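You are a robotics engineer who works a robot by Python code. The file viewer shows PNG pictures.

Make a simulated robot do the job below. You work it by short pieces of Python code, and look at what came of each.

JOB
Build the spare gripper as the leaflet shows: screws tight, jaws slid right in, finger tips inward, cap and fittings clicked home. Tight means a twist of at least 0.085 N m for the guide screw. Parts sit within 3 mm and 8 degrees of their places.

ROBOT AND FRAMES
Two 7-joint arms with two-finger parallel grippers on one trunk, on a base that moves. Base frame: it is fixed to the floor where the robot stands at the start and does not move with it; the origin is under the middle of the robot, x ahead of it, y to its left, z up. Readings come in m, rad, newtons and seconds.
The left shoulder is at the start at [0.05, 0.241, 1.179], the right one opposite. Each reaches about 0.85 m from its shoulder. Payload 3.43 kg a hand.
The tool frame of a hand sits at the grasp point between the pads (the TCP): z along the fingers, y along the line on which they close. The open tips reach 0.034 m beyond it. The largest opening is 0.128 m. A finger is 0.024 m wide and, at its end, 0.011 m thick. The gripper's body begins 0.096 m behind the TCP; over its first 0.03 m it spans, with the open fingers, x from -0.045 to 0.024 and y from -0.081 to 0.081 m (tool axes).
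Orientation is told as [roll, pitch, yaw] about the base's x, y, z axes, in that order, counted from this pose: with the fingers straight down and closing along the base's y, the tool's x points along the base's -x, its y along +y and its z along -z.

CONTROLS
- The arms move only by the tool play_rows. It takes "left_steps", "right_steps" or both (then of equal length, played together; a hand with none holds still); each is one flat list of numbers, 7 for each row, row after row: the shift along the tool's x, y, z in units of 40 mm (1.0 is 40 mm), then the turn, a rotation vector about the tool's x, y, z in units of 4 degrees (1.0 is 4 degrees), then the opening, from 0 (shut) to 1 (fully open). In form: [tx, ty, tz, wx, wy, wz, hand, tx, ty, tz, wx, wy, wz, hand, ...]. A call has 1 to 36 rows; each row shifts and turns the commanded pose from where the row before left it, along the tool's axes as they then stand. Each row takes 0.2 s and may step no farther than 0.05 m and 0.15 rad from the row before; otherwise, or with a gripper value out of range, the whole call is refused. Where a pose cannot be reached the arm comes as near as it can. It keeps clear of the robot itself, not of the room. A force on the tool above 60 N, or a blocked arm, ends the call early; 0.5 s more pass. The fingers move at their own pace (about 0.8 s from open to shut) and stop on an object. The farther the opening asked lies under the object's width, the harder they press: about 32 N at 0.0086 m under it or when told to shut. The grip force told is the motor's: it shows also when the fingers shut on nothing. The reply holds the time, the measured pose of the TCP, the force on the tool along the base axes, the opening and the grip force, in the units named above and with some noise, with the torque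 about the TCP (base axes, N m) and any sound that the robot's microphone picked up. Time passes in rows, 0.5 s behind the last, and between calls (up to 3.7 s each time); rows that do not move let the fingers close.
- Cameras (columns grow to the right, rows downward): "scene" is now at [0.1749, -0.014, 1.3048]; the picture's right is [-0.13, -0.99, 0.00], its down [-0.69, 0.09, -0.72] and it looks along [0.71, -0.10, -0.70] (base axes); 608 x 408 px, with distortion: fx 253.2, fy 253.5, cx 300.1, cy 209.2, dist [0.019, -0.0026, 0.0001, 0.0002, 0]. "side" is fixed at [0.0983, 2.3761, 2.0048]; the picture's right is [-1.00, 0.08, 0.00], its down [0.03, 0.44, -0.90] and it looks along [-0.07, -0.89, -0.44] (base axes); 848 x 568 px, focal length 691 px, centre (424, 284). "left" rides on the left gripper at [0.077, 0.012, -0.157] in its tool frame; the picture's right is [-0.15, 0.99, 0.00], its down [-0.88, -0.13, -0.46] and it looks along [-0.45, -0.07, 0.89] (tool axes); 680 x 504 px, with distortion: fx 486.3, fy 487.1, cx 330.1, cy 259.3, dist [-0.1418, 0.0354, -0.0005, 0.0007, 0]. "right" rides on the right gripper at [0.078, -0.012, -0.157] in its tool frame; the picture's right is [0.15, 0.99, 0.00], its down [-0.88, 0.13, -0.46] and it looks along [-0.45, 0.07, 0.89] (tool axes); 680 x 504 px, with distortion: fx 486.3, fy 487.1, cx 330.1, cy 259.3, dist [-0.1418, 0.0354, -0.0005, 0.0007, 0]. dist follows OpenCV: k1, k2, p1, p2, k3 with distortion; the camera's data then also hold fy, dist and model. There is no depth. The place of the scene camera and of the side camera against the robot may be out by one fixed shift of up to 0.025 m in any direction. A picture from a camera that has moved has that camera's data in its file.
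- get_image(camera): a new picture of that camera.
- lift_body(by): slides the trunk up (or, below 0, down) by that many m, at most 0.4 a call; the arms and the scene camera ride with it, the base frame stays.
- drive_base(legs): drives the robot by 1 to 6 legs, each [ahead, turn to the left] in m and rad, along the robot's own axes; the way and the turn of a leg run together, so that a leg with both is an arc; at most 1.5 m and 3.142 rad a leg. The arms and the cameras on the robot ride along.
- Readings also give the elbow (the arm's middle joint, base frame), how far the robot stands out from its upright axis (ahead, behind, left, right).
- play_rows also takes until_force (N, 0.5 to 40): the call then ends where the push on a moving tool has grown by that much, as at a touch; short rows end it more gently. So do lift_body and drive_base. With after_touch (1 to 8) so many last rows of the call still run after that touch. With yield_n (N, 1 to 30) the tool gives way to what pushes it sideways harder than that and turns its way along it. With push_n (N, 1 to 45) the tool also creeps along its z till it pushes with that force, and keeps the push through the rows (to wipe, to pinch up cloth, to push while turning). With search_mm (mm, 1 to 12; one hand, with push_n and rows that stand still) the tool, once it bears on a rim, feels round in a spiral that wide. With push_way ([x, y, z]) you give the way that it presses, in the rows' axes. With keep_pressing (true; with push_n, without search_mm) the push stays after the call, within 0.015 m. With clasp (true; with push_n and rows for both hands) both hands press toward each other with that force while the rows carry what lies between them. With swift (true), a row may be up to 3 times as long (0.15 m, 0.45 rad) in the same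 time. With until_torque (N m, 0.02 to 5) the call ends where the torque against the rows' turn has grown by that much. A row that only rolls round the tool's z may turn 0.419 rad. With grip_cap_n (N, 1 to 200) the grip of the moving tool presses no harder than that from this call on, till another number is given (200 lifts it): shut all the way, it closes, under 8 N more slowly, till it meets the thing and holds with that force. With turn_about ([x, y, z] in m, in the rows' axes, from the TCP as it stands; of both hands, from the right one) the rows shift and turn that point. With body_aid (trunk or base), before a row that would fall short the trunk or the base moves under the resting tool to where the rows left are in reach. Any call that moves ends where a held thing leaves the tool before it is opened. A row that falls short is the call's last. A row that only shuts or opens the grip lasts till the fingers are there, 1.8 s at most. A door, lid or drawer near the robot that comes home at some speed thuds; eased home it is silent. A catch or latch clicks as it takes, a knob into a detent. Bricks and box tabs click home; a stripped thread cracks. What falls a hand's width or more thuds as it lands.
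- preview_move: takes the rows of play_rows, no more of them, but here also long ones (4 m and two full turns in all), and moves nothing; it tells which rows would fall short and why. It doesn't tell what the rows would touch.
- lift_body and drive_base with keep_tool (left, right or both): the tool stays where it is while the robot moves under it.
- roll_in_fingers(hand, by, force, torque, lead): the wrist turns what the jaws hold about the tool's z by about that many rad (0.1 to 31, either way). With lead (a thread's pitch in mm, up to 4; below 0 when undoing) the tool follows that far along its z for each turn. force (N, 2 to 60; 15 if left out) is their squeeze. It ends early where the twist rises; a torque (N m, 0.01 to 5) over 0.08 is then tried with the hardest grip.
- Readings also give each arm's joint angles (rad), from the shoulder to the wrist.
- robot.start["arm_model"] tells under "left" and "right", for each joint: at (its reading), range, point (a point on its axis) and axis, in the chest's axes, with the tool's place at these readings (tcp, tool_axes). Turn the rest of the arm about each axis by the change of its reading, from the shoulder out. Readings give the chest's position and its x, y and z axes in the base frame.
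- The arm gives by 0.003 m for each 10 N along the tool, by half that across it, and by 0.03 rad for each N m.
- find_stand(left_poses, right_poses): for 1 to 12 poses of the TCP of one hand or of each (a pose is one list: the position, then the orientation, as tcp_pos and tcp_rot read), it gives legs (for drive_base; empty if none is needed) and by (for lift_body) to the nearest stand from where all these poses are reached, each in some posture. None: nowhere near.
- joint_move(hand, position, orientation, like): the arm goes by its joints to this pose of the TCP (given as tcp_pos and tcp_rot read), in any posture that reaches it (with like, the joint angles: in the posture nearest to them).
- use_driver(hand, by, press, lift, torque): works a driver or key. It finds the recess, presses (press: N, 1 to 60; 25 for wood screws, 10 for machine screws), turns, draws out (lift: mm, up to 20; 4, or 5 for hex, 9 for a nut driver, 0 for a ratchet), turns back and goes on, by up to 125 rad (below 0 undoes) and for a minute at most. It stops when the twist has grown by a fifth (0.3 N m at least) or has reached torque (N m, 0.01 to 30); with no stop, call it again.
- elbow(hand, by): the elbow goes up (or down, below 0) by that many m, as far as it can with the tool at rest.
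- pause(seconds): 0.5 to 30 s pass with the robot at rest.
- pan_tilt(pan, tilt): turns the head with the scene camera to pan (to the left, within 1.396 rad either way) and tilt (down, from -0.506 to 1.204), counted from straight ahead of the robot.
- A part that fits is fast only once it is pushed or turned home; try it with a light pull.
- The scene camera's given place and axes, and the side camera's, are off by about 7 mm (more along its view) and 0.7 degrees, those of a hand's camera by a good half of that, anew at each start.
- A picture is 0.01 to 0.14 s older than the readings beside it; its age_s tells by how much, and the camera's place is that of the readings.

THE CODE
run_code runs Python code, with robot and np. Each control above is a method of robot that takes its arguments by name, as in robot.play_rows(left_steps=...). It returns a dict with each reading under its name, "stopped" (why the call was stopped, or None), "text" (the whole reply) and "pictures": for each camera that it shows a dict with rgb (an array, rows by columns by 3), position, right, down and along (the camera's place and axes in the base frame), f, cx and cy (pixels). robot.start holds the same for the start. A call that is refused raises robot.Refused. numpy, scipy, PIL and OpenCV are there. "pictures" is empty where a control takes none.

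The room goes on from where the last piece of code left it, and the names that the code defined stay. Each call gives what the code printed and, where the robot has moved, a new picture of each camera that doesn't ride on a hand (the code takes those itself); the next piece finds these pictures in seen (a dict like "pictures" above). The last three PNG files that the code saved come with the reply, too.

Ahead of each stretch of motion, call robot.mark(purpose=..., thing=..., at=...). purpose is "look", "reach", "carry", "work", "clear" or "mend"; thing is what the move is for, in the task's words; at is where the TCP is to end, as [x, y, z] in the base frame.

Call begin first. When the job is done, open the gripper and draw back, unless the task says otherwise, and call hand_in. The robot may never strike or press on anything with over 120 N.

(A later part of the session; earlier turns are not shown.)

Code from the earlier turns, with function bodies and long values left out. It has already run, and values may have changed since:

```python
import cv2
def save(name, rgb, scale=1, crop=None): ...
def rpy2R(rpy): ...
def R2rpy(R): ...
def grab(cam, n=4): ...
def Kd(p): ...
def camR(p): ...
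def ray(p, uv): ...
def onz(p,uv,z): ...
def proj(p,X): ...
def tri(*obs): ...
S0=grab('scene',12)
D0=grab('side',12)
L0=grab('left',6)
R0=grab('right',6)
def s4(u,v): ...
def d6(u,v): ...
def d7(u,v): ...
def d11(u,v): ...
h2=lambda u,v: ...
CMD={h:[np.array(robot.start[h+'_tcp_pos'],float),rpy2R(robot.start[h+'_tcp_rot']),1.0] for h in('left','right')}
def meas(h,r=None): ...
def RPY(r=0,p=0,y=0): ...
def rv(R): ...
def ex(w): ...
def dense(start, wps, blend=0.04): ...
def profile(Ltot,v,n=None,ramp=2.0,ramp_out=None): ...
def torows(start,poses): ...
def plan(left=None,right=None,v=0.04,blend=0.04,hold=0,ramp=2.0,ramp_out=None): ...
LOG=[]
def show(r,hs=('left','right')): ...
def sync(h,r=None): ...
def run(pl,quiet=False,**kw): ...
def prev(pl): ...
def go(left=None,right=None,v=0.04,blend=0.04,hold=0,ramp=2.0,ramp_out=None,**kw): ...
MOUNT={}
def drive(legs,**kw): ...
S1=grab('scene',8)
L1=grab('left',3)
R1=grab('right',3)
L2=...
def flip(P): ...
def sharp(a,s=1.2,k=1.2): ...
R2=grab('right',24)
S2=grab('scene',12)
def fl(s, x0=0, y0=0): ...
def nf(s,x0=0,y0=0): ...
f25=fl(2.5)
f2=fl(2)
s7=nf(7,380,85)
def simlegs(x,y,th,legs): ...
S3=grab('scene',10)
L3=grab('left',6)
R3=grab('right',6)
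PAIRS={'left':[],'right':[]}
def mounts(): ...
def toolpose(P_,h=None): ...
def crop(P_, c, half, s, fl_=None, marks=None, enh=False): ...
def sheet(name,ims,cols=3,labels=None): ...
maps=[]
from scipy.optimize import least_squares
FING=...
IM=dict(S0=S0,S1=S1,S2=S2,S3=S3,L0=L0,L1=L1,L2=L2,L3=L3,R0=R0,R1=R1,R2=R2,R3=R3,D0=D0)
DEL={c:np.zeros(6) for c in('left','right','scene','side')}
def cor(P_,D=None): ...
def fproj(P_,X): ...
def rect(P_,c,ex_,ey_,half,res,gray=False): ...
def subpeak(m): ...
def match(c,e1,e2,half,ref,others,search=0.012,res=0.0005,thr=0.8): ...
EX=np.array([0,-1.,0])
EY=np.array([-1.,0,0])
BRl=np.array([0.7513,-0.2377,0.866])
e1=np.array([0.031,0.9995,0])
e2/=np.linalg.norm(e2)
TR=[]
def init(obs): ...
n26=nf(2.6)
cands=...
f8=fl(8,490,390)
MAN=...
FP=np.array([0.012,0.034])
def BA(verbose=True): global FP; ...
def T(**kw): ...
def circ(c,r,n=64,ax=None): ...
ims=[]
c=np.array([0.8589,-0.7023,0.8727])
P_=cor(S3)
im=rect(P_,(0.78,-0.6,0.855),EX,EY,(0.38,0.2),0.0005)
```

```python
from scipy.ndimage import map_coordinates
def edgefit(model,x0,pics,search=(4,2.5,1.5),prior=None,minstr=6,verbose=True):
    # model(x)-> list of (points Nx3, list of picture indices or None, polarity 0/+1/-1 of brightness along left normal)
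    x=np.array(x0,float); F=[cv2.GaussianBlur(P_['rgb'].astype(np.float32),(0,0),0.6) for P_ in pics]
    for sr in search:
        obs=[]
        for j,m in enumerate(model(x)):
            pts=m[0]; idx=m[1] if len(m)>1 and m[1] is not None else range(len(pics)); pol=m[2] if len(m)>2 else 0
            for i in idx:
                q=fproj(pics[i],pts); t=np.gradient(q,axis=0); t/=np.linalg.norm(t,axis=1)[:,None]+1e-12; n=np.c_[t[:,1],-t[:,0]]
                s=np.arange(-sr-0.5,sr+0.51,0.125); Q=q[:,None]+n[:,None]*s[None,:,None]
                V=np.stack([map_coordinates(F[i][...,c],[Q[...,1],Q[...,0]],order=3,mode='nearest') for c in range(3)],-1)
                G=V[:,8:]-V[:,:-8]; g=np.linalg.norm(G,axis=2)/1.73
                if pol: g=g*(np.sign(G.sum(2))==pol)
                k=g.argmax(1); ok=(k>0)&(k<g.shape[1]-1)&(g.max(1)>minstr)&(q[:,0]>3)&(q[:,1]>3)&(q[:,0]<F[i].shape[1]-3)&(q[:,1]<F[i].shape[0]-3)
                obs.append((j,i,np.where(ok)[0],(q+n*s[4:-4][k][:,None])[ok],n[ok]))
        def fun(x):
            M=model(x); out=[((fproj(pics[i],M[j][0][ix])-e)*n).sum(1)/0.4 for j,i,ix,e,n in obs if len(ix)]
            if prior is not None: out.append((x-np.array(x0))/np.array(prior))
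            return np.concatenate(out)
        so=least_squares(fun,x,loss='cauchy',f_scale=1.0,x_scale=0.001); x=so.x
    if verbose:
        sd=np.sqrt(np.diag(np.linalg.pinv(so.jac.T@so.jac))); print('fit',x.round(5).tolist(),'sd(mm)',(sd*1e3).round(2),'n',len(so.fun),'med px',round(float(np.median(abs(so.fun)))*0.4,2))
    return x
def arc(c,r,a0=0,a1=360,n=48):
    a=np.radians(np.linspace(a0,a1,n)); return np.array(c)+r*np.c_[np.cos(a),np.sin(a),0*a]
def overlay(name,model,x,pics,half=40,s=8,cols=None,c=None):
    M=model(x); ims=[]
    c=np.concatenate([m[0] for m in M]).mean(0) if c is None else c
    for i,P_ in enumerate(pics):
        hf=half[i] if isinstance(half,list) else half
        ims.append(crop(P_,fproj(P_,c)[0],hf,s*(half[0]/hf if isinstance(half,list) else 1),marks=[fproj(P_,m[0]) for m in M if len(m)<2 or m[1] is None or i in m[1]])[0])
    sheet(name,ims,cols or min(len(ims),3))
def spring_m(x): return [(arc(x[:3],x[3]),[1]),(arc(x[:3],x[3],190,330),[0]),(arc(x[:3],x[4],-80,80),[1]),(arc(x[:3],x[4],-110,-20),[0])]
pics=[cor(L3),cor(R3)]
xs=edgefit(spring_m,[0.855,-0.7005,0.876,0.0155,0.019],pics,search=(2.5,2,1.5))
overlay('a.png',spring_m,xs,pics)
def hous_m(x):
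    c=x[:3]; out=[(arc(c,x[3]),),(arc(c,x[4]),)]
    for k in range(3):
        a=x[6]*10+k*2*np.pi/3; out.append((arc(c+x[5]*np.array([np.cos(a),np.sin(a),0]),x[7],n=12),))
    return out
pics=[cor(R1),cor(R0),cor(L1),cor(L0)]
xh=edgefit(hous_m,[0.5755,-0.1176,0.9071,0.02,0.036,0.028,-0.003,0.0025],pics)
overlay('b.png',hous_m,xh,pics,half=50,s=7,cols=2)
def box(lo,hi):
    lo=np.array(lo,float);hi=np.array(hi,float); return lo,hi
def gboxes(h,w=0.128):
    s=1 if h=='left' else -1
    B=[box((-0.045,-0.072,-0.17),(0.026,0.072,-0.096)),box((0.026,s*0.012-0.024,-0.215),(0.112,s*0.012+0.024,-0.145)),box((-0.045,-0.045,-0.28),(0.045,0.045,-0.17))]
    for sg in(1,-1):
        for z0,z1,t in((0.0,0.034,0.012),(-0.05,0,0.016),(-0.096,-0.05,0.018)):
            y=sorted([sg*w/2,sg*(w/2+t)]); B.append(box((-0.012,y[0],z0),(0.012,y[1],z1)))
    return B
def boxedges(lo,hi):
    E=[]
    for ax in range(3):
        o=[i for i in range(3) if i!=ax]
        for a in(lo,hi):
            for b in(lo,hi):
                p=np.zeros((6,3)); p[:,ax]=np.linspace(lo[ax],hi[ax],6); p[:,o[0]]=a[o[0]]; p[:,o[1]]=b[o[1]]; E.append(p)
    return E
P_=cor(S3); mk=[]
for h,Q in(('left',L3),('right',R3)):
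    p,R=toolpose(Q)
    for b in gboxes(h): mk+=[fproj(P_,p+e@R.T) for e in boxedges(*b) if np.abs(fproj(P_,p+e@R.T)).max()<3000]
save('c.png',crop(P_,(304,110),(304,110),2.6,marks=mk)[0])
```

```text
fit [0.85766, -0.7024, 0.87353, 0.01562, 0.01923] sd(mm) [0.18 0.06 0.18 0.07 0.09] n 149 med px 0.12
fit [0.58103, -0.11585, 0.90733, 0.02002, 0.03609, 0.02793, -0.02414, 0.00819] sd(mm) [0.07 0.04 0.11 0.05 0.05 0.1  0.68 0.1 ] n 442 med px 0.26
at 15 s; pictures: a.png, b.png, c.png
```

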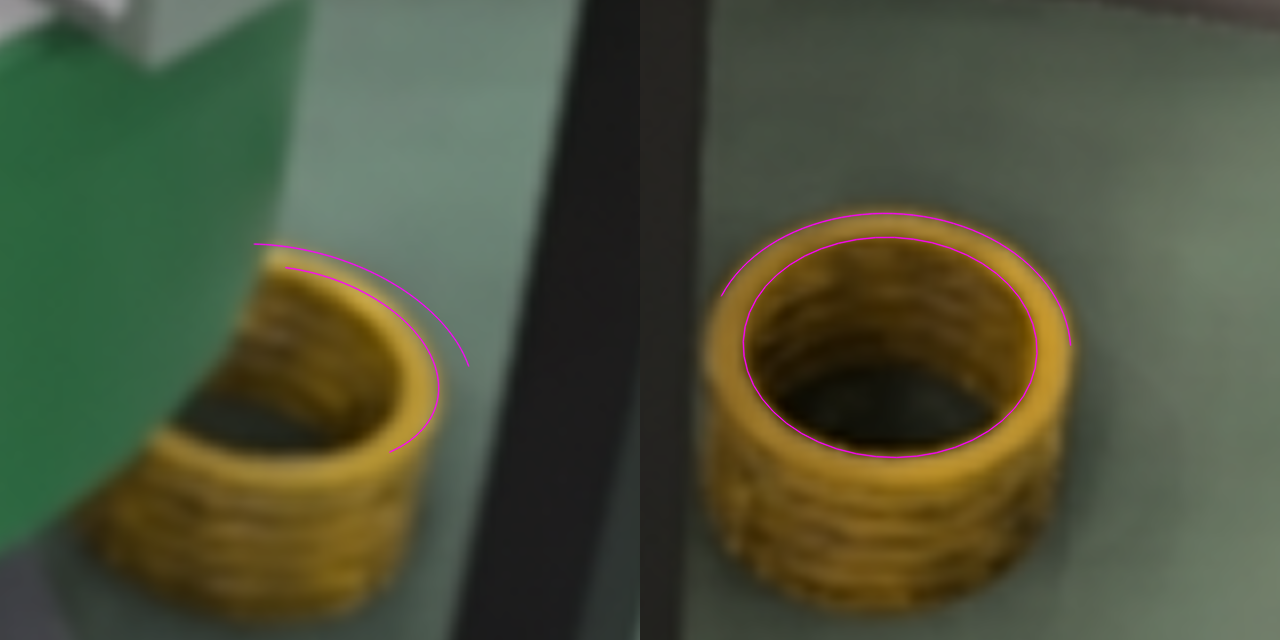

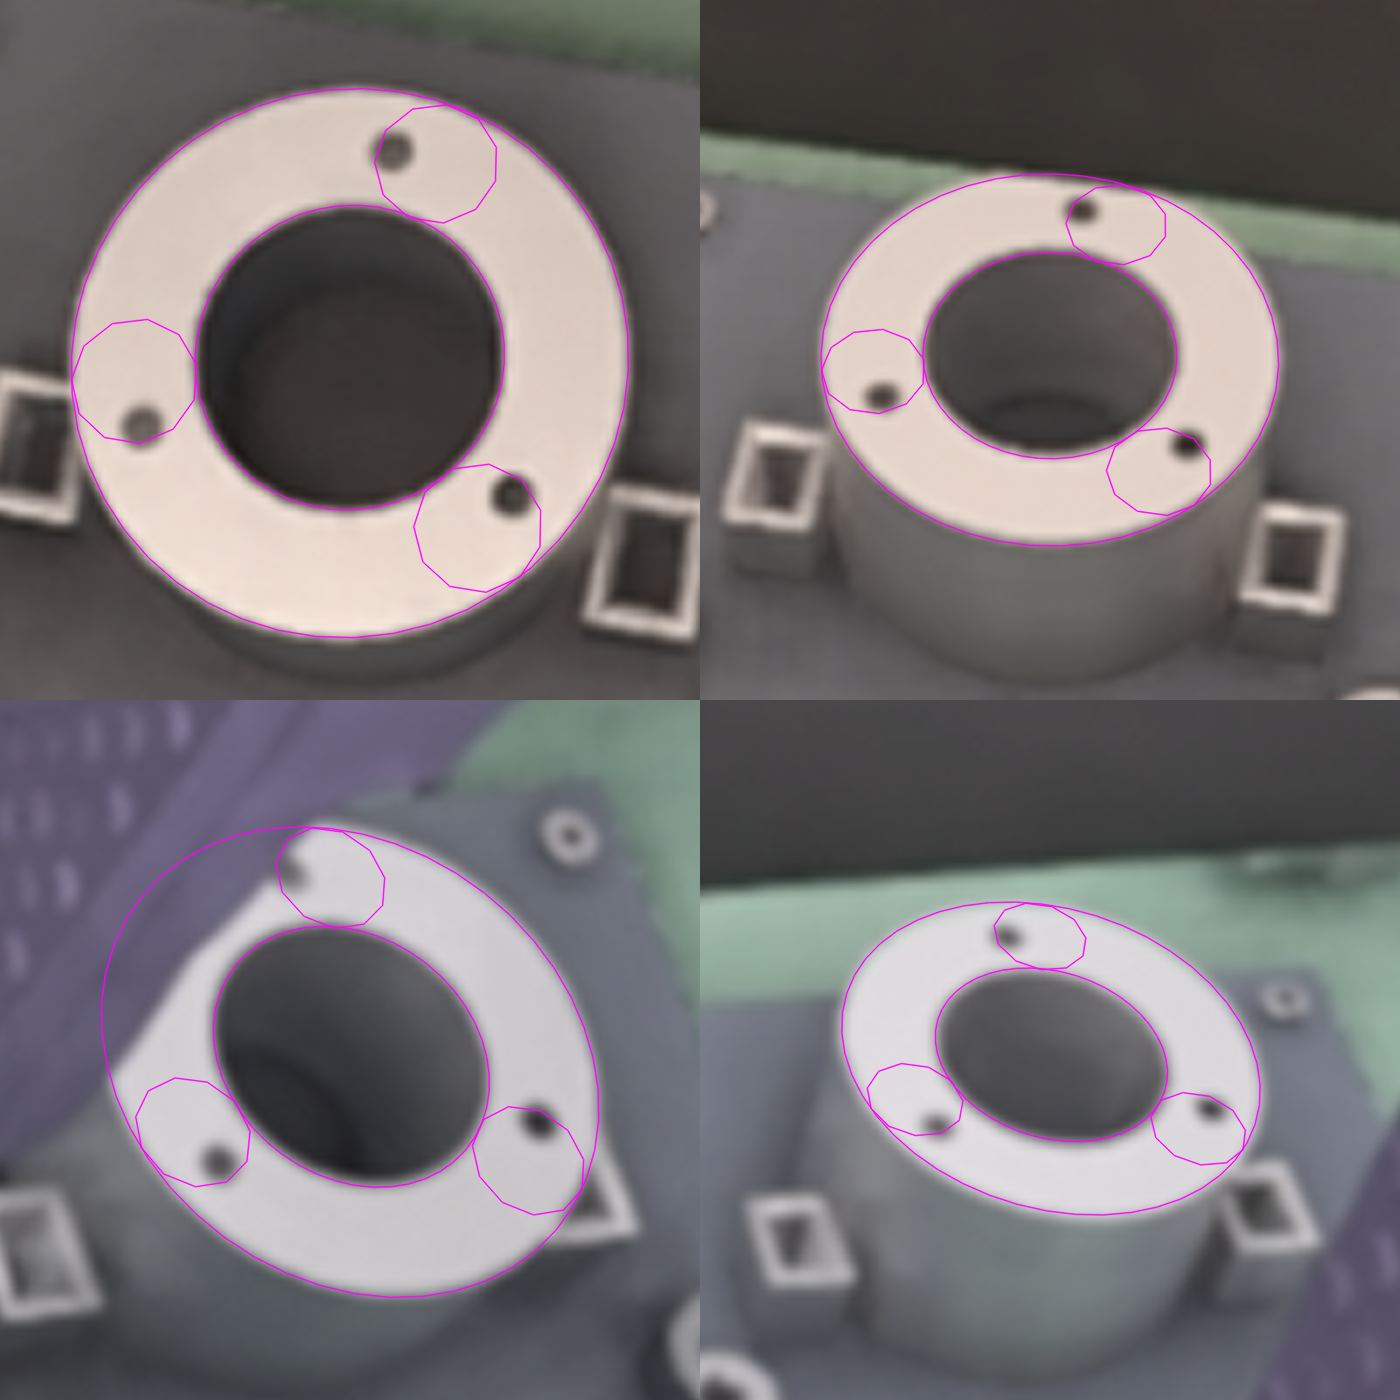

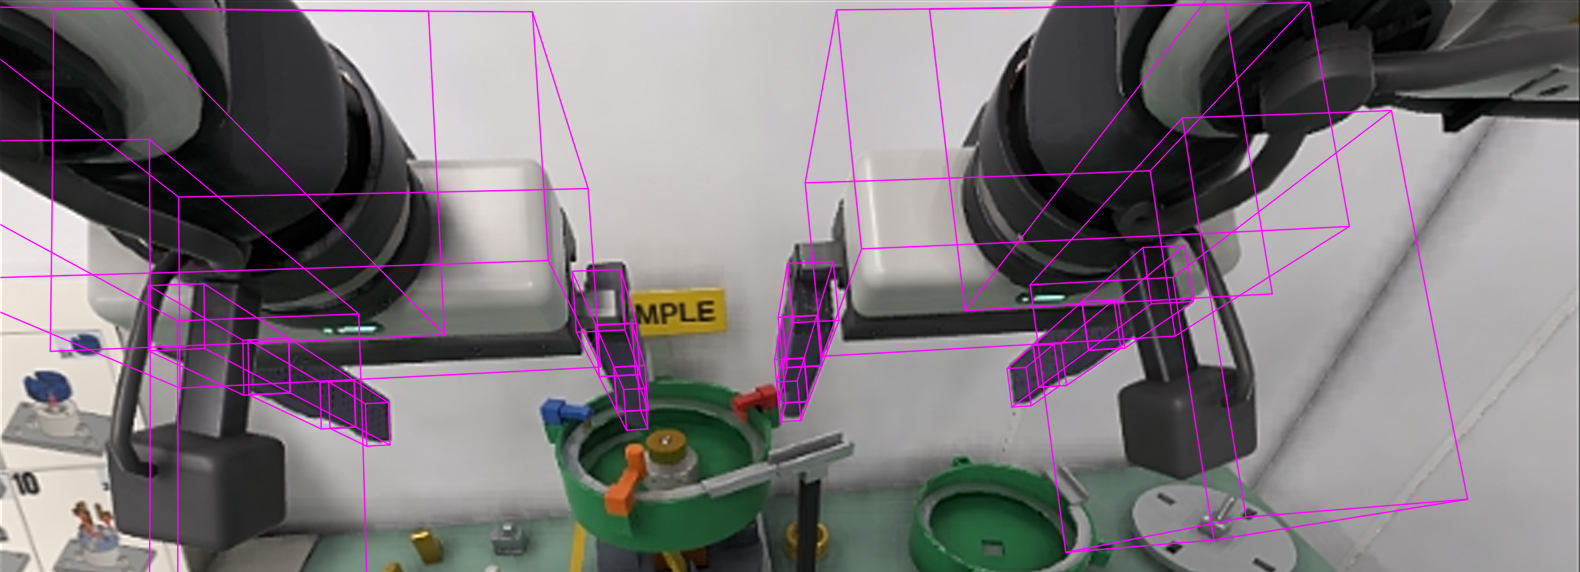

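```python
pics=[cor(L3),cor(R3)]
xs=edgefit(spring_m,[0.848,-0.699,0.883,0.015,0.0185],pics,search=(2.,1.5,1.5))
overlay('a.png',spring_m,xs,pics)
def gboxes(h,w=0.128):
    s=1 if h=='left' else -1; hw=max(0.064,w/2+0.017)
    B=[box((-0.045,-0.064,-0.165),(0.025,0.064,-0.096)),box((-0.012,-hw,-0.12),(0.012,hw,-0.096)),box((0.024,s*0.012-0.018,-0.205),(0.100,s*0.012+0.018,-0.148)),box((-0.04,-0.04,-0.28),(0.04,0.04,-0.165))]
    for sg in(1,-1):
        for z0,z1,t in((0.0,0.034,0.012),(-0.05,0,0.016),(-0.096,-0.05,0.018)):
            y=sorted([sg*w/2,sg*(w/2+t)]); B.append(box((-0.012,y[0],z0),(0.012,y[1],z1)))
    return B
ZB=0.855
def cyl(c,r,z0,z1,ds=0.005):
    out=[arc((c[0],c[1],z),r,n=max(8,int(6.3*r/ds))) for z in np.linspace(z0,z1,max(2,int((z1-z0)/ds)+1))]
    out+=[arc((c[0],c[1],z1),rr,n=max(6,int(6.3*rr/ds))) for rr in np.arange(0.001,r,ds)]
    return np.concatenate(out)
def quad(a,b,c,ds=0.006):
    a,b,c=map(np.array,(a,b,c)); u,v=np.meshgrid(np.linspace(0,1,int(np.linalg.norm(b-a)/ds)+2),np.linspace(0,1,int(np.linalg.norm(c-a)/ds)+2))
    return a+u.reshape(-1,1)*(b-a)+v.reshape(-1,1)*(c-a)
wallx=lambda y:0.9424+(y+0.4855)*0.031
OBS={'bowl':cyl((0.8365,-0.583),0.079,0.965,1.022),'samplebase':cyl((0.8365,-0.583),0.08,0.855,0.885),
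 'redclip':cyl((0.8626,-0.6655),0.010,1.0,1.03),'blueclip':cyl((0.867,-0.5027),0.010,1.0,1.03),'orange':cyl((0.7564,-0.552),0.010,1.0,1.045),
 'post':cyl((0.797,-0.688),0.009,0.855,1.01),'socket':cyl((0.797,-0.688),0.014,0.855,0.88),
 'chute':np.r_[quad((0.7586,-0.61,1.022),(0.79,-0.717,1.022),(0.778,-0.605,1.022)),quad((0.7586,-0.61,1.008),(0.79,-0.717,1.008),(0.778,-0.605,1.008))],
 'bowl2':cyl((0.835,-0.875),0.08,0.855,0.90),'label':quad((0.917,-0.64,1.05),(0.917,-0.54,1.05),(0.917,-0.64,1.086)),
 'wall':quad((wallx(-1.1),-1.1,0.855),(wallx(1.0),1.0,0.855),(wallx(-1.1),-1.1,1.4),0.012),
 'keyblock':quad((0.75,-0.31,0.87),(0.81,-0.31,0.87),(0.75,-0.39,0.87)),
 'leaflet':quad((0.762,-0.235,0.855),(0.775,0.18,0.855),(0.912,-0.24,1.112)),
 'fingB':cyl((0.8604,-0.333),0.015,0.855,0.89),'fingC':cyl((0.905,-0.35),0.015,0.855,0.89),'jawR':cyl((0.904,-0.424),0.016,0.855,0.885)}
def clear(h,p,R,w,skip=(),top=3,pr=True):
    out=[]
    for n,X in OBS.items():
        if n in skip: continue
        X=X[np.linalg.norm(X-(p-R[:,2]*0.12),axis=1)<0.26]
        if not len(X): continue
        Y=(X-p)@R; d=[np.linalg.norm(np.maximum(np.maximum(lo-Y,Y-hi),0),axis=1).min() for lo,hi in gboxes(h,w)]
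        out.append((round(float(min(d))*1e3,1),n,int(np.argmin(d))))
    out.sort(); return out[:top]
def O(yaw,tilt=0,roll=0): return RPY(roll,tilt,yaw)
def tcp_for(X,R,loc): return np.array(X,float)-R@np.array(loc,float)
for yaw in(-90,-100,-110,-120):
    for tilt in(22,27,32,37):
        R=O(yaw,tilt); p=tcp_for(xs[:3]-[0,0,0.005],R,(-0.006,0,0.028))
        print('spring',yaw,tilt,clear('right',p,R,0.052))
for yaw in(70,90,110):
    for tilt in(0,15,27):
        R=O(yaw,tilt); p=tcp_for((0.815,-0.434,0.902),R,(0,0,0.022))
        print('piston',yaw,tilt,clear('left',p,R,0.035))
```

```text
fit [0.85538, -0.69965, 0.8752, 0.0166, 0.01833] sd(mm) [0.31 0.12 0.27 0.14 0.16] n 123 med px 0.32
spring -90 22 [(4.7, 'chute', 0), (6.4, 'socket', 7), (9.1, 'post', 8)]
spring -90 27 [(6.4, 'socket', 7), (9.7, 'post', 8), (12.8, 'wall', 0)]
spring -90 32 [(6.4, 'socket', 7), (11.0, 'post', 8), (12.5, 'wall', 0)]
spring -90 37 [(6.4, 'socket', 7), (11.4, 'post', 7), (12.1, 'wall', 0)]
spring -100 22 [(0.0, 'chute', 0), (7.7, 'socket', 7), (8.7, 'post', 8)]
spring -100 27 [(6.2, 'chute', 0), (7.7, 'socket', 7), (8.7, 'post', 8)]
spring -100 32 [(7.7, 'socket', 7), (9.1, 'post', 8), (13.2, 'samplebase', 7)]
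spring -100 37 [(7.7, 'socket', 7), (9.5, 'post', 8), (13.7, 'samplebase', 7)]
spring -110 22 [(0.0, 'chute', 0), (0.9, 'post', 0), (6.9, 'samplebase', 7)]
spring -110 27 [(0.0, 'chute', 0), (6.9, 'socket', 7), (7.2, 'samplebase', 7)]
spring -110 32 [(6.9, 'socket', 7), (7.2, 'samplebase', 7), (8.2, 'post', 8)]
spring -110 37 [(6.9, 'socket', 7), (7.7, 'samplebase', 7), (8.2, 'post', 8)]
spring -120 22 [(0.0, 'chute', 0), (0.0, 'post', 0), (2.7, 'samplebase', 7)]
spring -120 27 [(0.0, 'chute', 0), (0.8, 'post', 0), (2.7, 'samplebase', 7)]
spring -120 32 [(1.6, 'chute', 0), (2.5, 'samplebase', 7), (5.4, 'post', 8)]
spring -120 37 [(2.9, 'samplebase', 7), (4.9, 'socket', 7), (5.4, 'post', 8)]
piston 70 0 [(13.5, 'blueclip', 0), (28.9, 'bowl', 0), (30.3, 'keyblock', 4)]
piston 70 15 [(31.2, 'keyblock', 4), (39.5, 'wall', 0), (43.5, 'jawR', 7)]
piston 70 27 [(29.4, 'wall', 0), (33.1, 'keyblock', 4), (44.0, 'jawR', 7)]
piston 90 0 [(33.8, 'blueclip', 0), (36.0, 'orange', 2), (37.7, 'keyblock', 4)]
piston 90 15 [(39.5, 'keyblock', 4), (43.8, 'jawR', 7), (55.0, 'samplebase', 7)]
piston 90 27 [(41.7, 'keyblock', 4), (43.8, 'jawR', 7), (54.2, 'samplebase', 7)]
piston 110 0 [(37.6, 'keyblock', 7), (42.6, 'jawR', 7), (43.0, 'blueclip', 2)]
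piston 110 15 [(39.3, 'keyblock', 7), (42.8, 'jawR', 7), (53.4, 'samplebase', 4)]
piston 110 27 [(41.5, 'keyblock', 7), (43.3, 'jawR', 7), (52.6, 'samplebase', 4)]
at 15 s; pictures: a.png
```

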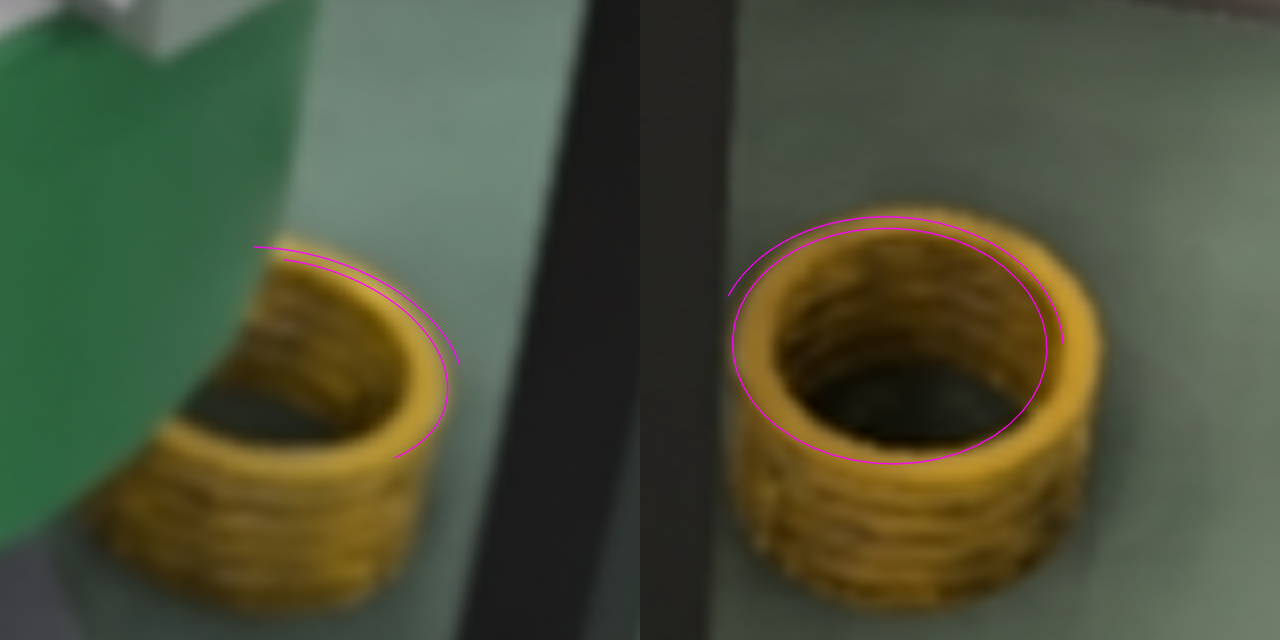

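```python
def snap(h,n=3):
    P_=grab(h,n); return P_
def resync(h):
    P_=grab(h,1); p,R=meas(h); PAIRS[h].append((p,R,P_['position'].copy(),camR(P_)))
    q,Q=toolpose(P_); CMD[h][0]=q; CMD[h][1]=Q; return q,Q
def check(pl,skip=(),preview=True):
    ok=True
    for h in pl:
        c=[(clear(h,p,R,g*0.128,skip,1) or [(999,'',0)])[0]+(i,) for i,(p,R,g) in enumerate(pl[h])]
        print(h,len(c),'rows; min clearance',sorted(c)[:3])
    if preview:
        n=len(next(iter(pl.values()))); idx=list(range(n)) if n<=36 else [int(round(x)) for x in np.linspace(0,n-1,36)]
        r=robot.preview_move(**{h+'_steps':torows(CMD[h],[pl[h][i] for i in idx]) for h in pl}); print(r['text']); ok='every row is in reach' in r['text']
    return ok
for h in CMD: resync(h)
Rs=O(-100,33); ps=tcp_for((0.851,-0.702,0.874),Rs,(-0.006,0,0.028))
Rp=O(90,0)
pl=plan(left=[((0.785,-0.425,1.10),O(55,-10),0.45),((0.815,-0.434,0.985),Rp,0.3)],
        right=[((0.79,-0.79,1.07),O(-60,10),0.55),(ps-Rs[:,2]*0.065,Rs,0.43)],blend=0.06)
if check(pl):
    robot.mark(purpose='reach',thing='spring and piston',at=list(map(float,ps)))
    run(pl)
    L4=grab('left',5); R4=grab('right',5)
    save('b.png',flip(L4),2); save('c.png',flip(R4),2)
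```

```text
left 18 rows; min clearance [(34.0, 'orange', 7, 2), (34.4, 'orange', 7, 3), (34.9, 'orange', 7, 1)]
right 18 rows; min clearance [(18.1, 'post', 7, 17), (19.5, 'post', 7, 16), (28.0, 'post', 7, 15)]
every row is in reach
left pos [ 0.8124 -0.4356  0.9848] rpy [ 0.  -0.2 89.9] err mm [-2.6 -1.6 -0.2] F [0.4, -0.1, 0.2] T [0.01, 0.04, -0.02] w 0.0385 gf 0.0
right pos [ 0.8447 -0.7447  0.9551] rpy [ -0.1  33.  -99.9] err mm [ 1.6  2.2 -0.2] F [-0.8, 0.0, 0.5] T [0.0, 0.0, -0.02] w 0.0591 gf 0.1
  t 19.5 stopped: None | base [0.2412, -0.5801, -0.04] chest z 1.1804 ["left joints allow a turn about the tool's z of: [2.094, -3.665]", "right joints allow a turn about the tool's z of: [4.363, -1.92]"]
at 20 s; pictures: scene, side, b.png, c.png
```

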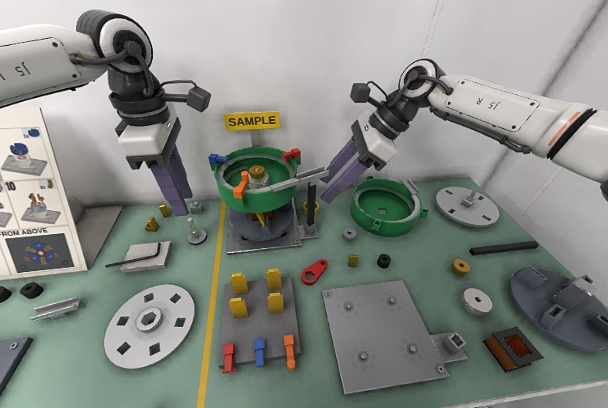

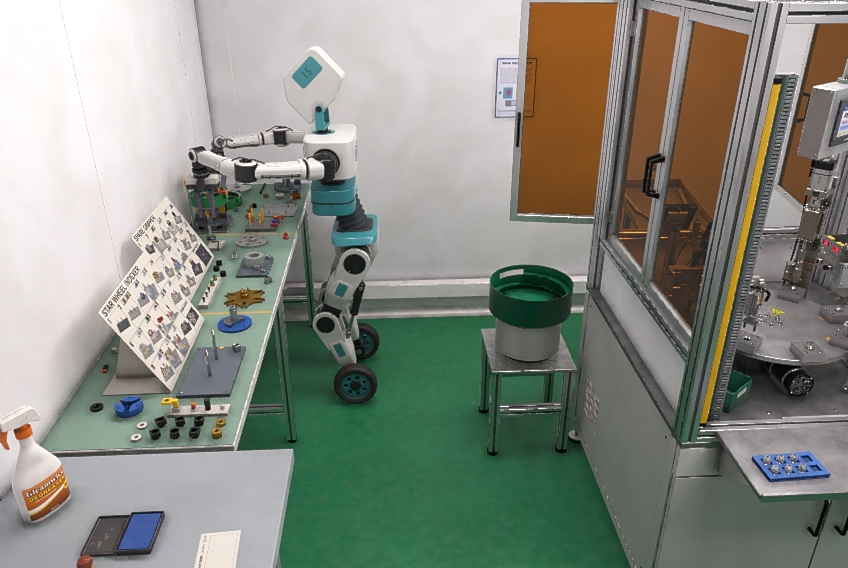

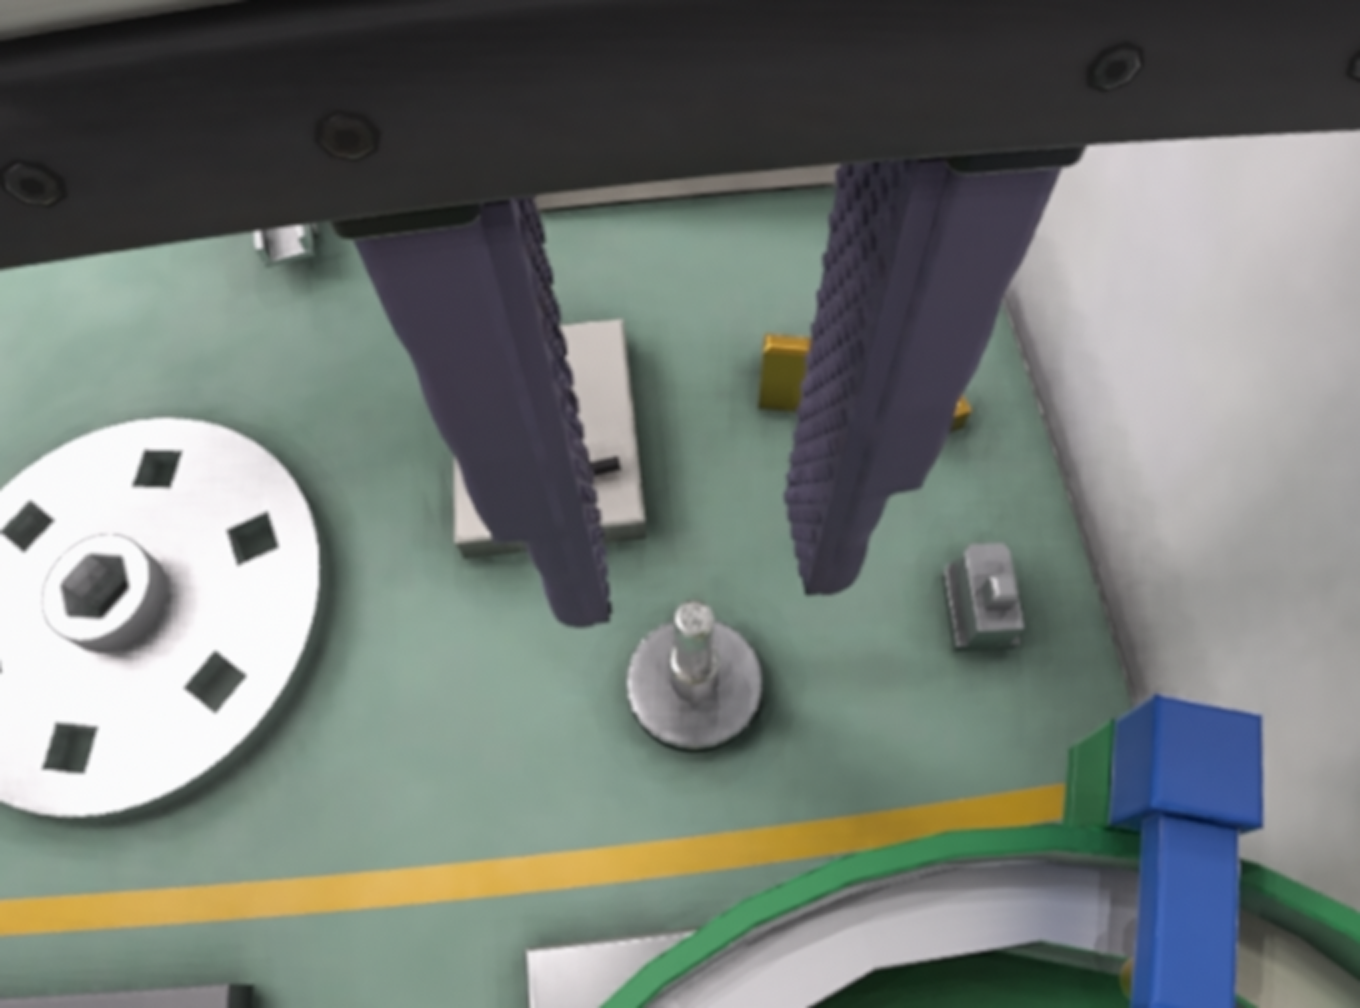

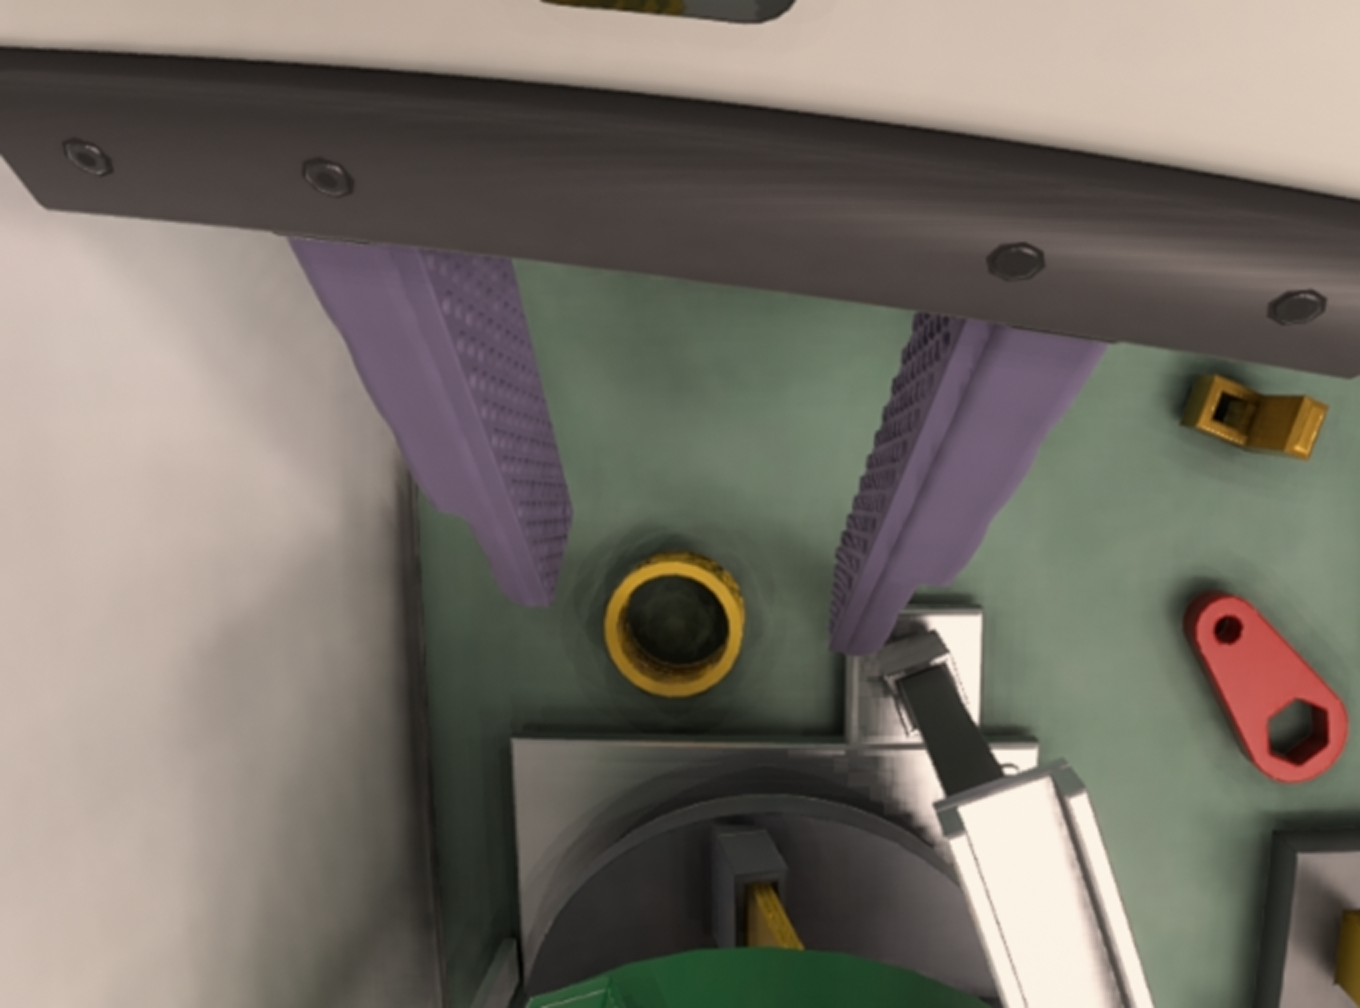

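```python
IM['L4']=L4; IM['R4']=R4; S4=grab('scene',6); IM['S4']=S4
for h,P_ in(('left',L4),('right',R4)):
    q,Q=toolpose(P_); p,R=meas(h); print(h,'cam-derived - cmd',(q-CMD[h][0])*1e3,np.degrees(rv(Q@CMD[h][1].T)),'reading - cam',(p-q)*1e3); PAIRS[h].append((p,R,P_['position'].copy(),camR(P_)))
def addm(n,c,hf,ref,others,thr=0.8,search=0.006,sig=0.35):
    o=match(c,EX,EY,hf,ref,others,search=search,thr=thr)
    if o:
        X,res=tri(*[(cor(IM[k]),uv) for k,uv in o.items()]); print(n,X,dict(zip(o,[r.tolist() for r in res])))
        TR.append([X,o,n,sig])
    else: print(n,'no match')
oth=['R0','R1','S0','S1','S2','S3','L3','R3','R2']
for i,uv in enumerate([(158,468),(253,537),(215,682),(70,748)]): addm('dialL%d'%i,onz(cor(L4),f2(*uv),0.8615),0.011,'L4',oth)
addm('hex',onz(cor(L4),f2(95,588),0.872),0.015,'L4',oth)
addm('crank1',onz(cor(R4),f2(1228,628),0.862),0.009,'R4',oth)
addm('crank2',onz(cor(R4),f2(1298,732),0.862),0.015,'R4',oth)
for t in TR:
    if len(t)>2:
        if t[2]=='spring': t[1]={'R3':f2(595,886),'R4':f2(672,628),'L3':f2(1153,826)}
        if t[2]=='piston': t[1]['L4']=f2(694,620)
        if t[2]=='blue': t[1]['L4']=f2(1208,762)
        if t[2]=='jawpeg': t[1]['L4']=f2(1000,589)
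        if t[2]=='fingB': t[1]['L4']=f2(792,343) if 0 else t[1].pop('L4',None) or t[1]['L3']; t[1].pop('L4')
TR.append([np.array([0.81,-0.712,1.02]),{'L3':f2(1317,579),'R3':f2(626,667),'R4':f2(934,803)},'chuteB',0.7])
BA()
```

```text
left cam-derived - cmd [-2.1123 -1.0437 -0.2997] [ 0.0675 -0.1343 -0.4326] reading - cam [-0.4877 -0.5563  0.0997]
right cam-derived - cmd [ 0.0967  0.1935 -0.9439] [0.0413 0.0873 0.1168] reading - cam [1.5251 2.0329 0.7797]
dialL0 [ 0.642  -0.3376  0.8612] {'L4': [-0.5, -1.0], 'R0': [0.0, -0.1], 'R1': [-0.4, 0.3], 'S0': [-0.0, -0.1], 'S1': [-0.0, -0.1], 'S2': [0.0, -0.0], 'S3': [-0.7, 0.5]}
dialL1 [ 0.6778 -0.3689  0.8613] {'L4': [-0.5, -1.3], 'R1': [-0.4, 0.8], 'S0': [0.1, 0.0], 'S1': [-0.1, -0.1], 'S2': [0.1, 0.0], 'S3': [-0.8, 0.6]}
dialL2 [ 0.6686 -0.4162  0.8614] {'L4': [-0.7, -1.3], 'R1': [-0.4, 0.4], 'S0': [0.0, -0.1], 'S1': [0.0, 0.0], 'S2': [-0.1, 0.0], 'S3': [-0.7, 0.5]}
dialL3 [ 0.6233 -0.4317  0.8613] {'L4': [-0.3, -1.7], 'R1': [-0.6, 0.4], 'S0': [-0.1, -0.0], 'S1': [-0.1, -0.0], 'S2': [-0.0, 0.0], 'S3': [-0.8, 0.5]}
hex [ 0.6323 -0.3852  0.8728] {'L4': [-0.4, -1.2], 'R1': [-0.5, 0.5], 'S0': [0.0, -0.0], 'S1': [-0.1, -0.1], 'S2': [-0.1, -0.0], 'S3': [-0.8, 0.6]}
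crank1 no match
crank2 no match
left [-0.08 -2.72  1.33] [-0.252  0.213 -0.318] sd [0.3  0.36 0.28] [0.054 0.045 0.03 ]
right [ 0.39  4.73 -8.58] [ 0.201 -0.142 -0.701] sd [0.28 0.37 0.25] [0.057 0.041 0.027]
scene [-2.45 10.72  4.19] [ 0.297 -0.187 -0.778] sd [0.45 0.49 0.3 ] [0.042 0.041 0.025]
FP [0.0117 0.0318] {'R1': (54, 1.39), 'S1': (106, 0.44), 'S2': (124, 0.47), 'R2': (82, 0.66), 'S0': (122, 0.42), 'L1': (52, 0.7), 'L2': (76, 0.39), 'L0': (16, 1.71), 'R0': (18, 1.29), 'L3': (26, 1.95), 'R3': (16, 3.16), 'S3': (30, 1.28), 'L4': (16, 0.81), 'R4': (4, 2.26), 'Fleft': (8, 2.03), 'Fright': (8, 1.77), 'prior': (18, 1.3), 'pf': (2, 1.63)}
housing [ 0.5745 -0.1176  0.9069]
port1 [ 0.5392 -0.0537  0.8745]
port2 [ 0.536  -0.177   0.8754]
cs1 [ 0.6291 -0.0444  0.8662]
cs2 [ 0.6263 -0.19    0.8668]
dial1 [ 0.64   -0.3374  0.8614]
star1 [0.5897 0.0811 0.8589]
star2 [0.5404 0.1068 0.8602]
star3 [0.5748 0.1982 0.8567]
star4 [0.6332 0.1202 0.8595]
star5 [0.5303 0.1644 0.8586]
knob [ 0.8356 -0.5831  1.0065]
blue [ 0.8647 -0.5024  1.0258]
redc [ 0.8617 -0.6654  1.0257]
orange [ 0.7555 -0.5521  1.0251]
spring [ 0.8592 -0.703   0.8703]
labTR [ 0.9166 -0.6397  1.0847]
labBR [ 0.916  -0.6402  1.0508]
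jawpeg [ 0.9024 -0.4266  0.8812]
fingC [ 0.8994 -0.3534  0.8854]
fingB [ 0.859  -0.338   0.8859]
piston [ 0.8119 -0.4347  0.9141]
yRend [ 0.9408 -0.4853  0.8546]
dialL0 [ 0.6411 -0.3375  0.861 ]
dialL1 [ 0.677  -0.3687  0.861 ]
dialL2 [ 0.6677 -0.4161  0.8612]
dialL3 [ 0.6224 -0.4315  0.8611]
hex [ 0.6315 -0.3851  0.8725]
chuteB [ 0.8095 -0.7164  1.0172]
at 20 s; pictures: none, as the robot has not moved
```

```python
L4b=grab('left',5); R4b=grab('right',5)
for a,b in((L4,L4b),(R4,R4b)):
    print((b['position']-a['position'])*1e3,np.degrees(rv(camR(b)@camR(a).T)),a['age_s'],b['age_s'])
    g=lambda P:P['rgb'].astype(np.float32).mean(2)[20:180,100:600]
    print(cv2.phaseCorrelate(g(a),g(b),cv2.createHanningWindow((500,160),cv2.CV_32F)))
for t in TR:
    if len(t)>2 and any(k in t[1] for k in('L3','R3','R4','L4')):
        print(t[2],{k:(fproj(cor(IM[k]),t[0])[0]-uv).round(1).tolist() for k,uv in t[1].items()})
```

```text
[0. 0. 0.] [0. 0. 0.] 0.048 0.048
((0.009439106332848723, 0.006068325545200537), 0.9162296863555908)
[0. 0. 0.] [0. 0. 0.] 0.037 0.037
((-0.006756064999649425, 0.013734181782481869), 0.9693883069992065)
knob {'L3': [-0.7, -0.8], 'R3': [-0.0, 1.5], 'S3': [-0.7, 0.0], 'S2': [-0.7, 0.3]}
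blue {'L3': [-0.1, -1.3], 'R3': [1.2, 0.6], 'S3': [-0.5, 0.3], 'L4': [-0.3, -0.2]}
redc {'L3': [-0.0, -0.0], 'R3': [-0.1, 0.1], 'S3': [-0.2, 0.4]}
orange {'L3': [-0.3, -3.0], 'R3': [-0.3, 2.3], 'S3': [-1.5, -0.5]}
spring {'R3': [-0.9, -0.1], 'R4': [0.8, -2.7], 'L3': [-3.1, -1.0]}
labTR {'L3': [-0.4, 0.6], 'R3': [0.1, -0.3], 'S3': [-0.3, 0.2], 'S2': [-0.7, 0.1]}
labBR {'L3': [-0.5, -0.2], 'R3': [0.0, 0.7], 'S3': [-0.3, 1.0], 'S2': [-0.8, -0.1]}
jawpeg {'L3': [-1.3, 0.1], 'S3': [-1.1, 1.2], 'R2': [-0.5, -1.5], 'L4': [-0.5, 1.3]}
fingC {'L3': [-0.4, 0.1], 'S3': [-1.5, 0.1], 'R2': [0.1, -0.1]}
fingB {'L3': [-0.4, -0.1], 'S3': [-1.5, 0.3], 'R2': [0.0, 0.2]}
piston {'L3': [-0.9, -0.7], 'S3': [-1.0, 0.0], 'S2': [0.9, -0.8], 'L4': [-0.3, 0.5]}
yRend {'L3': [0.0, 0.1], 'R2': [0.0, -0.1]}
dialL0 {'L4': [0.1, -0.3], 'R0': [0.1, -0.1], 'R1': [-0.1, 0.3], 'S0': [-0.0, -0.1], 'S1': [-0.1, -0.1], 'S2': [-0.1, -0.1], 'S3': [-0.5, 0.3]}
dialL1 {'L4': [0.2, -0.4], 'R1': [0.1, 0.7], 'S0': [0.0, -0.0], 'S1': [-0.2, -0.2], 'S2': [-0.1, -0.0], 'S3': [-0.7, 0.5]}
dialL2 {'L4': [0.0, -0.2], 'R1': [-0.0, 0.3], 'S0': [0.0, -0.2], 'S1': [-0.0, 0.0], 'S2': [-0.1, -0.0], 'S3': [-0.6, 0.3]}
dialL3 {'L4': [0.1, -0.4], 'R1': [-0.0, 0.3], 'S0': [-0.2, -0.1], 'S1': [-0.2, -0.0], 'S2': [-0.2, 0.0], 'S3': [-0.8, 0.3]}
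hex {'L4': [0.1, -0.4], 'R1': [-0.0, 0.4], 'S0': [0.0, -0.1], 'S1': [-0.2, -0.1], 'S2': [-0.1, -0.1], 'S3': [-0.6, 0.5]}
chuteB {'L3': [-4.7, -0.1], 'R3': [-7.7, -2.9], 'R4': [0.5, -1.4]}
at 20 s; pictures: none, as the robot has not moved
```

```python
TR[:]=[t for t in TR if not(len(t)>2 and t[2] in('chuteB','orange','spring'))]
BA(False); print({c:(DEL[c][:3]*1e3).round(2).tolist()+np.degrees(DEL[c][3:]).round(3).tolist() for c in DEL},FP)
ring=lambda z:(lambda x:[(arc((x[0],x[1],z),x[2]),),(arc((x[0],x[1],z),x[3],20,160),)])
c=onz(cor(R4),f2(672,628),0.876)
x4=edgefit(ring(0.876),[c[0],c[1],0.0145,0.018],[cor(R4)],search=(2.5,1.5,1.5))
overlay('a.png',ring(0.876),x4,[cor(R4),cor(R3),cor(L3)],half=[45,30,30],s=6)
for z in(0.87,0.875,0.88,0.885): print(z,onz(cor(R4),f2(672,628),z),onz(cor(R3),f2(595,886),z),onz(cor(L3),f2(1153,826),z),onz(cor(S3),n26(808,534),z),onz(cor(S2),s7(1075,695),z))
```

```text
{'left': [-0.02, -2.32, 1.32, -0.241, 0.234, -0.299], 'right': [0.05, 5.26, -8.69, 0.227, -0.092, -0.681], 'scene': [-2.58, 10.38, 4.02, 0.29, -0.193, -0.768], 'side': [0.0, 0.0, 0.0, 0.0, 0.0, 0.0]} [0.0116 0.0309]
fit [0.85781, -0.7059, 0.01546, 0.01895] sd(mm) [0.04 0.05 0.04 0.05] n 95 med px 0.12
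0.87 [ 0.8586 -0.7048  0.87  ] [ 0.8598 -0.702   0.87  ] [ 0.8617 -0.7012  0.87  ] [ 0.8617 -0.7029  0.87  ] [ 0.853  -0.7054  0.87  ]
0.875 [ 0.858  -0.7061  0.875 ] [ 0.855  -0.7025  0.875 ] [ 0.8571 -0.6978  0.875 ] [ 0.8565 -0.7017  0.875 ] [ 0.8476 -0.6972  0.875 ]
0.88 [ 0.8575 -0.7073  0.88  ] [ 0.8503 -0.703   0.88  ] [ 0.8524 -0.6943  0.88  ] [ 0.8512 -0.7005  0.88  ] [ 0.8421 -0.6891  0.88  ]
0.885 [ 0.8569 -0.7085  0.885 ] [ 0.8456 -0.7035  0.885 ] [ 0.8478 -0.6908  0.885 ] [ 0.846  -0.6993  0.885 ] [ 0.8367 -0.6809  0.885 ]
at 20 s; pictures: a.png
```

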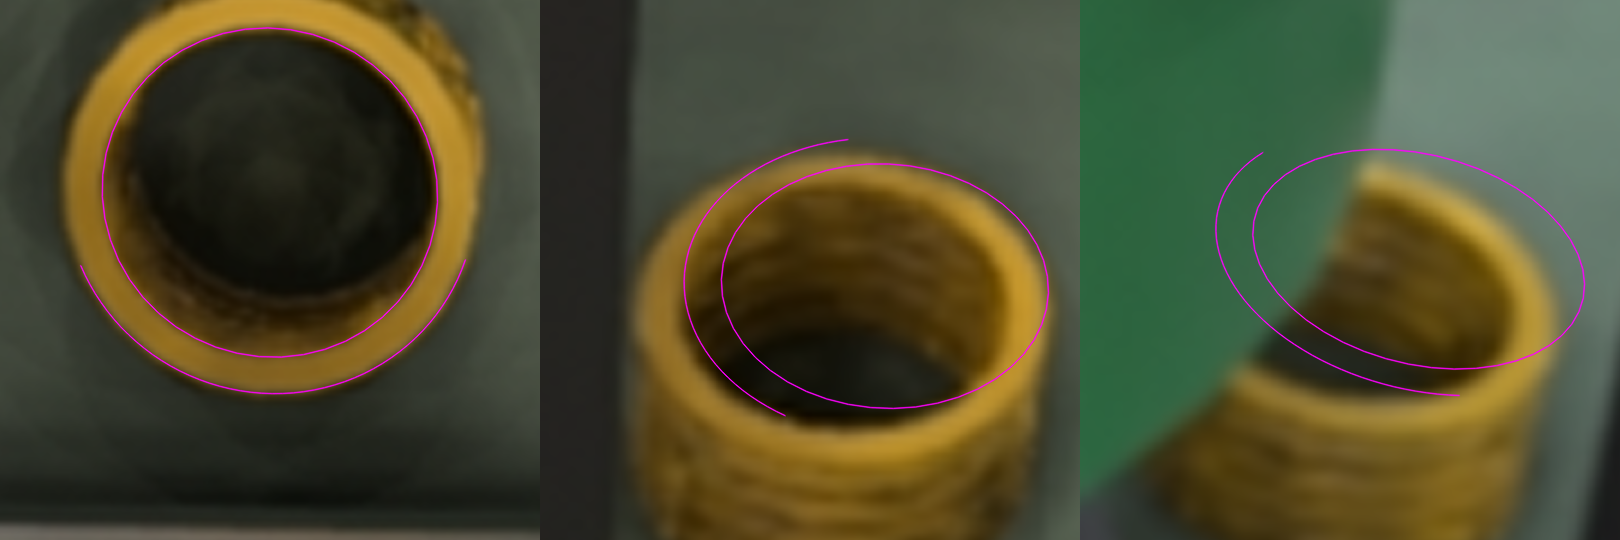

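```python
for k in('S0','S1','S2','S3','S4'): print(k,IM[k]['position'],IM[k]['right'],IM[k]['along'])
g=lambda P:P['rgb'].astype(np.float32).mean(2)[260:400,20:600]
W=cv2.createHanningWindow((580,140),cv2.CV_32F)
print(cv2.phaseCorrelate(g(S3),g(S4),W))
for h in PAIRS:
    t,Rm=MOUNT[h]
    for p,R,c,Rc in PAIRS[h]: print(h,((Rc@Rm.T).T@(c-p)*1e3).round(1),np.degrees(rv((Rc@Rm.T).T@R)).round(2))
# forward kinematics from the joint readings
AM=robot.start['arm_model']
def fk(h,q):
    m=AM[h]; R=np.eye(3); t=np.zeros(3); out=[]
    for i in range(7):
        a=np.array(m['axis'][i]); a=a/np.linalg.norm(a); c=np.array(m['point'][i]); out.append(R@c+t)
        Ri=ex(a*(q[i]-m['at'][i])); t=t+R@(c-Ri@c); R=R@Ri
    return R@np.array(m['tcp'])+t,R@np.array(m['tool_axes']).T,out
for rd,Ls,Rs_ in((robot.start,L0,R0),(LOG[0],L1,R1),(LOG[1],L2,R2),(LOG[2],L3,R3),(LOG[3],L4,R4)):
    C=np.array(rd['chest axes']).T; c=np.array(rd['chest position'])
    for h,P_ in(('left',Ls),('right',Rs_)):
        p,R,_=fk(h,rd[h+'_joint angles']); q,Q=toolpose(P_)
        print(h,'fk-cam',((c+C@p-q)*1e3).round(1),np.degrees(rv(C@R@Q.T)).round(2),'read-cam',((meas(h,rd)[0]-q)*1e3).round(1))
```

```text
S0 [ 0.1749 -0.014   1.3048] [-0.1326 -0.9912  0.    ] [ 0.7119 -0.0953 -0.6958]
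S1 [ 0.392  -0.0146  1.3047] [-0.1351 -0.9908  0.0001] [ 0.7113 -0.097  -0.6962]
S2 [ 0.3923 -0.0148  1.3057] [-0.1351 -0.9908 -0.0002] [ 0.7116 -0.0969 -0.6959]
S3 [ 0.4183 -0.6027  1.3056] [-0.1759 -0.9844 -0.0001] [ 0.7069 -0.1262 -0.696 ]
S4 [ 0.4182 -0.6025  1.3057] [-0.1756 -0.9845  0.    ] [ 0.707  -0.1261 -0.6958]
((0.010229046491986082, -0.03745107030746908), 0.9909034292455072)
left [  80.3   12.3 -158. ] [-0.05 -0.    0.05]
left [  77.3    9.6 -157.1] [-0.03  0.06 -0.11]
left [  77.8   10.  -157.1] [-0.05 -0.01  0.07]
left [  78.    11.8 -156.4] [ 0.14 -0.04 -0.01]
left [  78.    11.8 -156.4] [ 0.14 -0.04 -0.01]
left [  77.8   10.4 -157. ] [-0.13 -0.1  -0.33]
right [  78.6  -11.2 -155.8] [0.06 0.   0.05]
right [  77.9  -11.2 -155.6] [ 0.09  0.04 -0.05]
right [  77.6  -11.8 -157.7] [0.01 0.03 0.01]
right [  78.7  -10.3 -156.1] [-0.16 -0.08 -0.01]
right [  78.7  -10.3 -156.1] [-0.16 -0.08 -0.01]
right [  75.9  -12.3 -156.9] [-0.04 -0.02 -0.02]
left fk-cam [ 0.  -1.6 -1.8] [ 0.08 -0.06 -0.07] read-cam [ 2.  -1.4 -0.8]
right fk-cam [-1.9 -0.7 -1.9] [-0.07  0.06  0.03] read-cam [0.4 0.1 0.5]
left fk-cam [-1.2  0.5 -0.3] [ 0.06 -0.1   0.01] read-cam [-1.   1.3  0. ]
right fk-cam [ 0.3  0.7 -0.4] [-0.11  0.12  0.1 ] read-cam [-0.3  0.1  0.7]
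left fk-cam [ 0.2  1.2 -0.5] [ 0.08 -0.08 -0.03] read-cam [-0.5  0.9 -0.3]
right fk-cam [ 0.9  1.6 -0.6] [ 0.05  0.08 -0.04] read-cam [ 0.5  0.7 -1.5]
left fk-cam [-1.2 -0.8  1.1] [-0.01 -0.03 -0.06] read-cam [-0.8 -0.8  0.4]
right fk-cam [0.2 0.4 0.9] [ 0.09 -0.05 -0.05] read-cam [ 0.2 -0.9  0.5]
left fk-cam [ 1.4 -0.4  1.5] [0.05 0.07 0.28] read-cam [-0.5 -0.6  0.1]
right fk-cam [0.8 0.7 0.9] [-0.03 -0.05 -0.02] read-cam [1.5 2.  0.8]
at 20 s; pictures: none, as the robot has not moved
```

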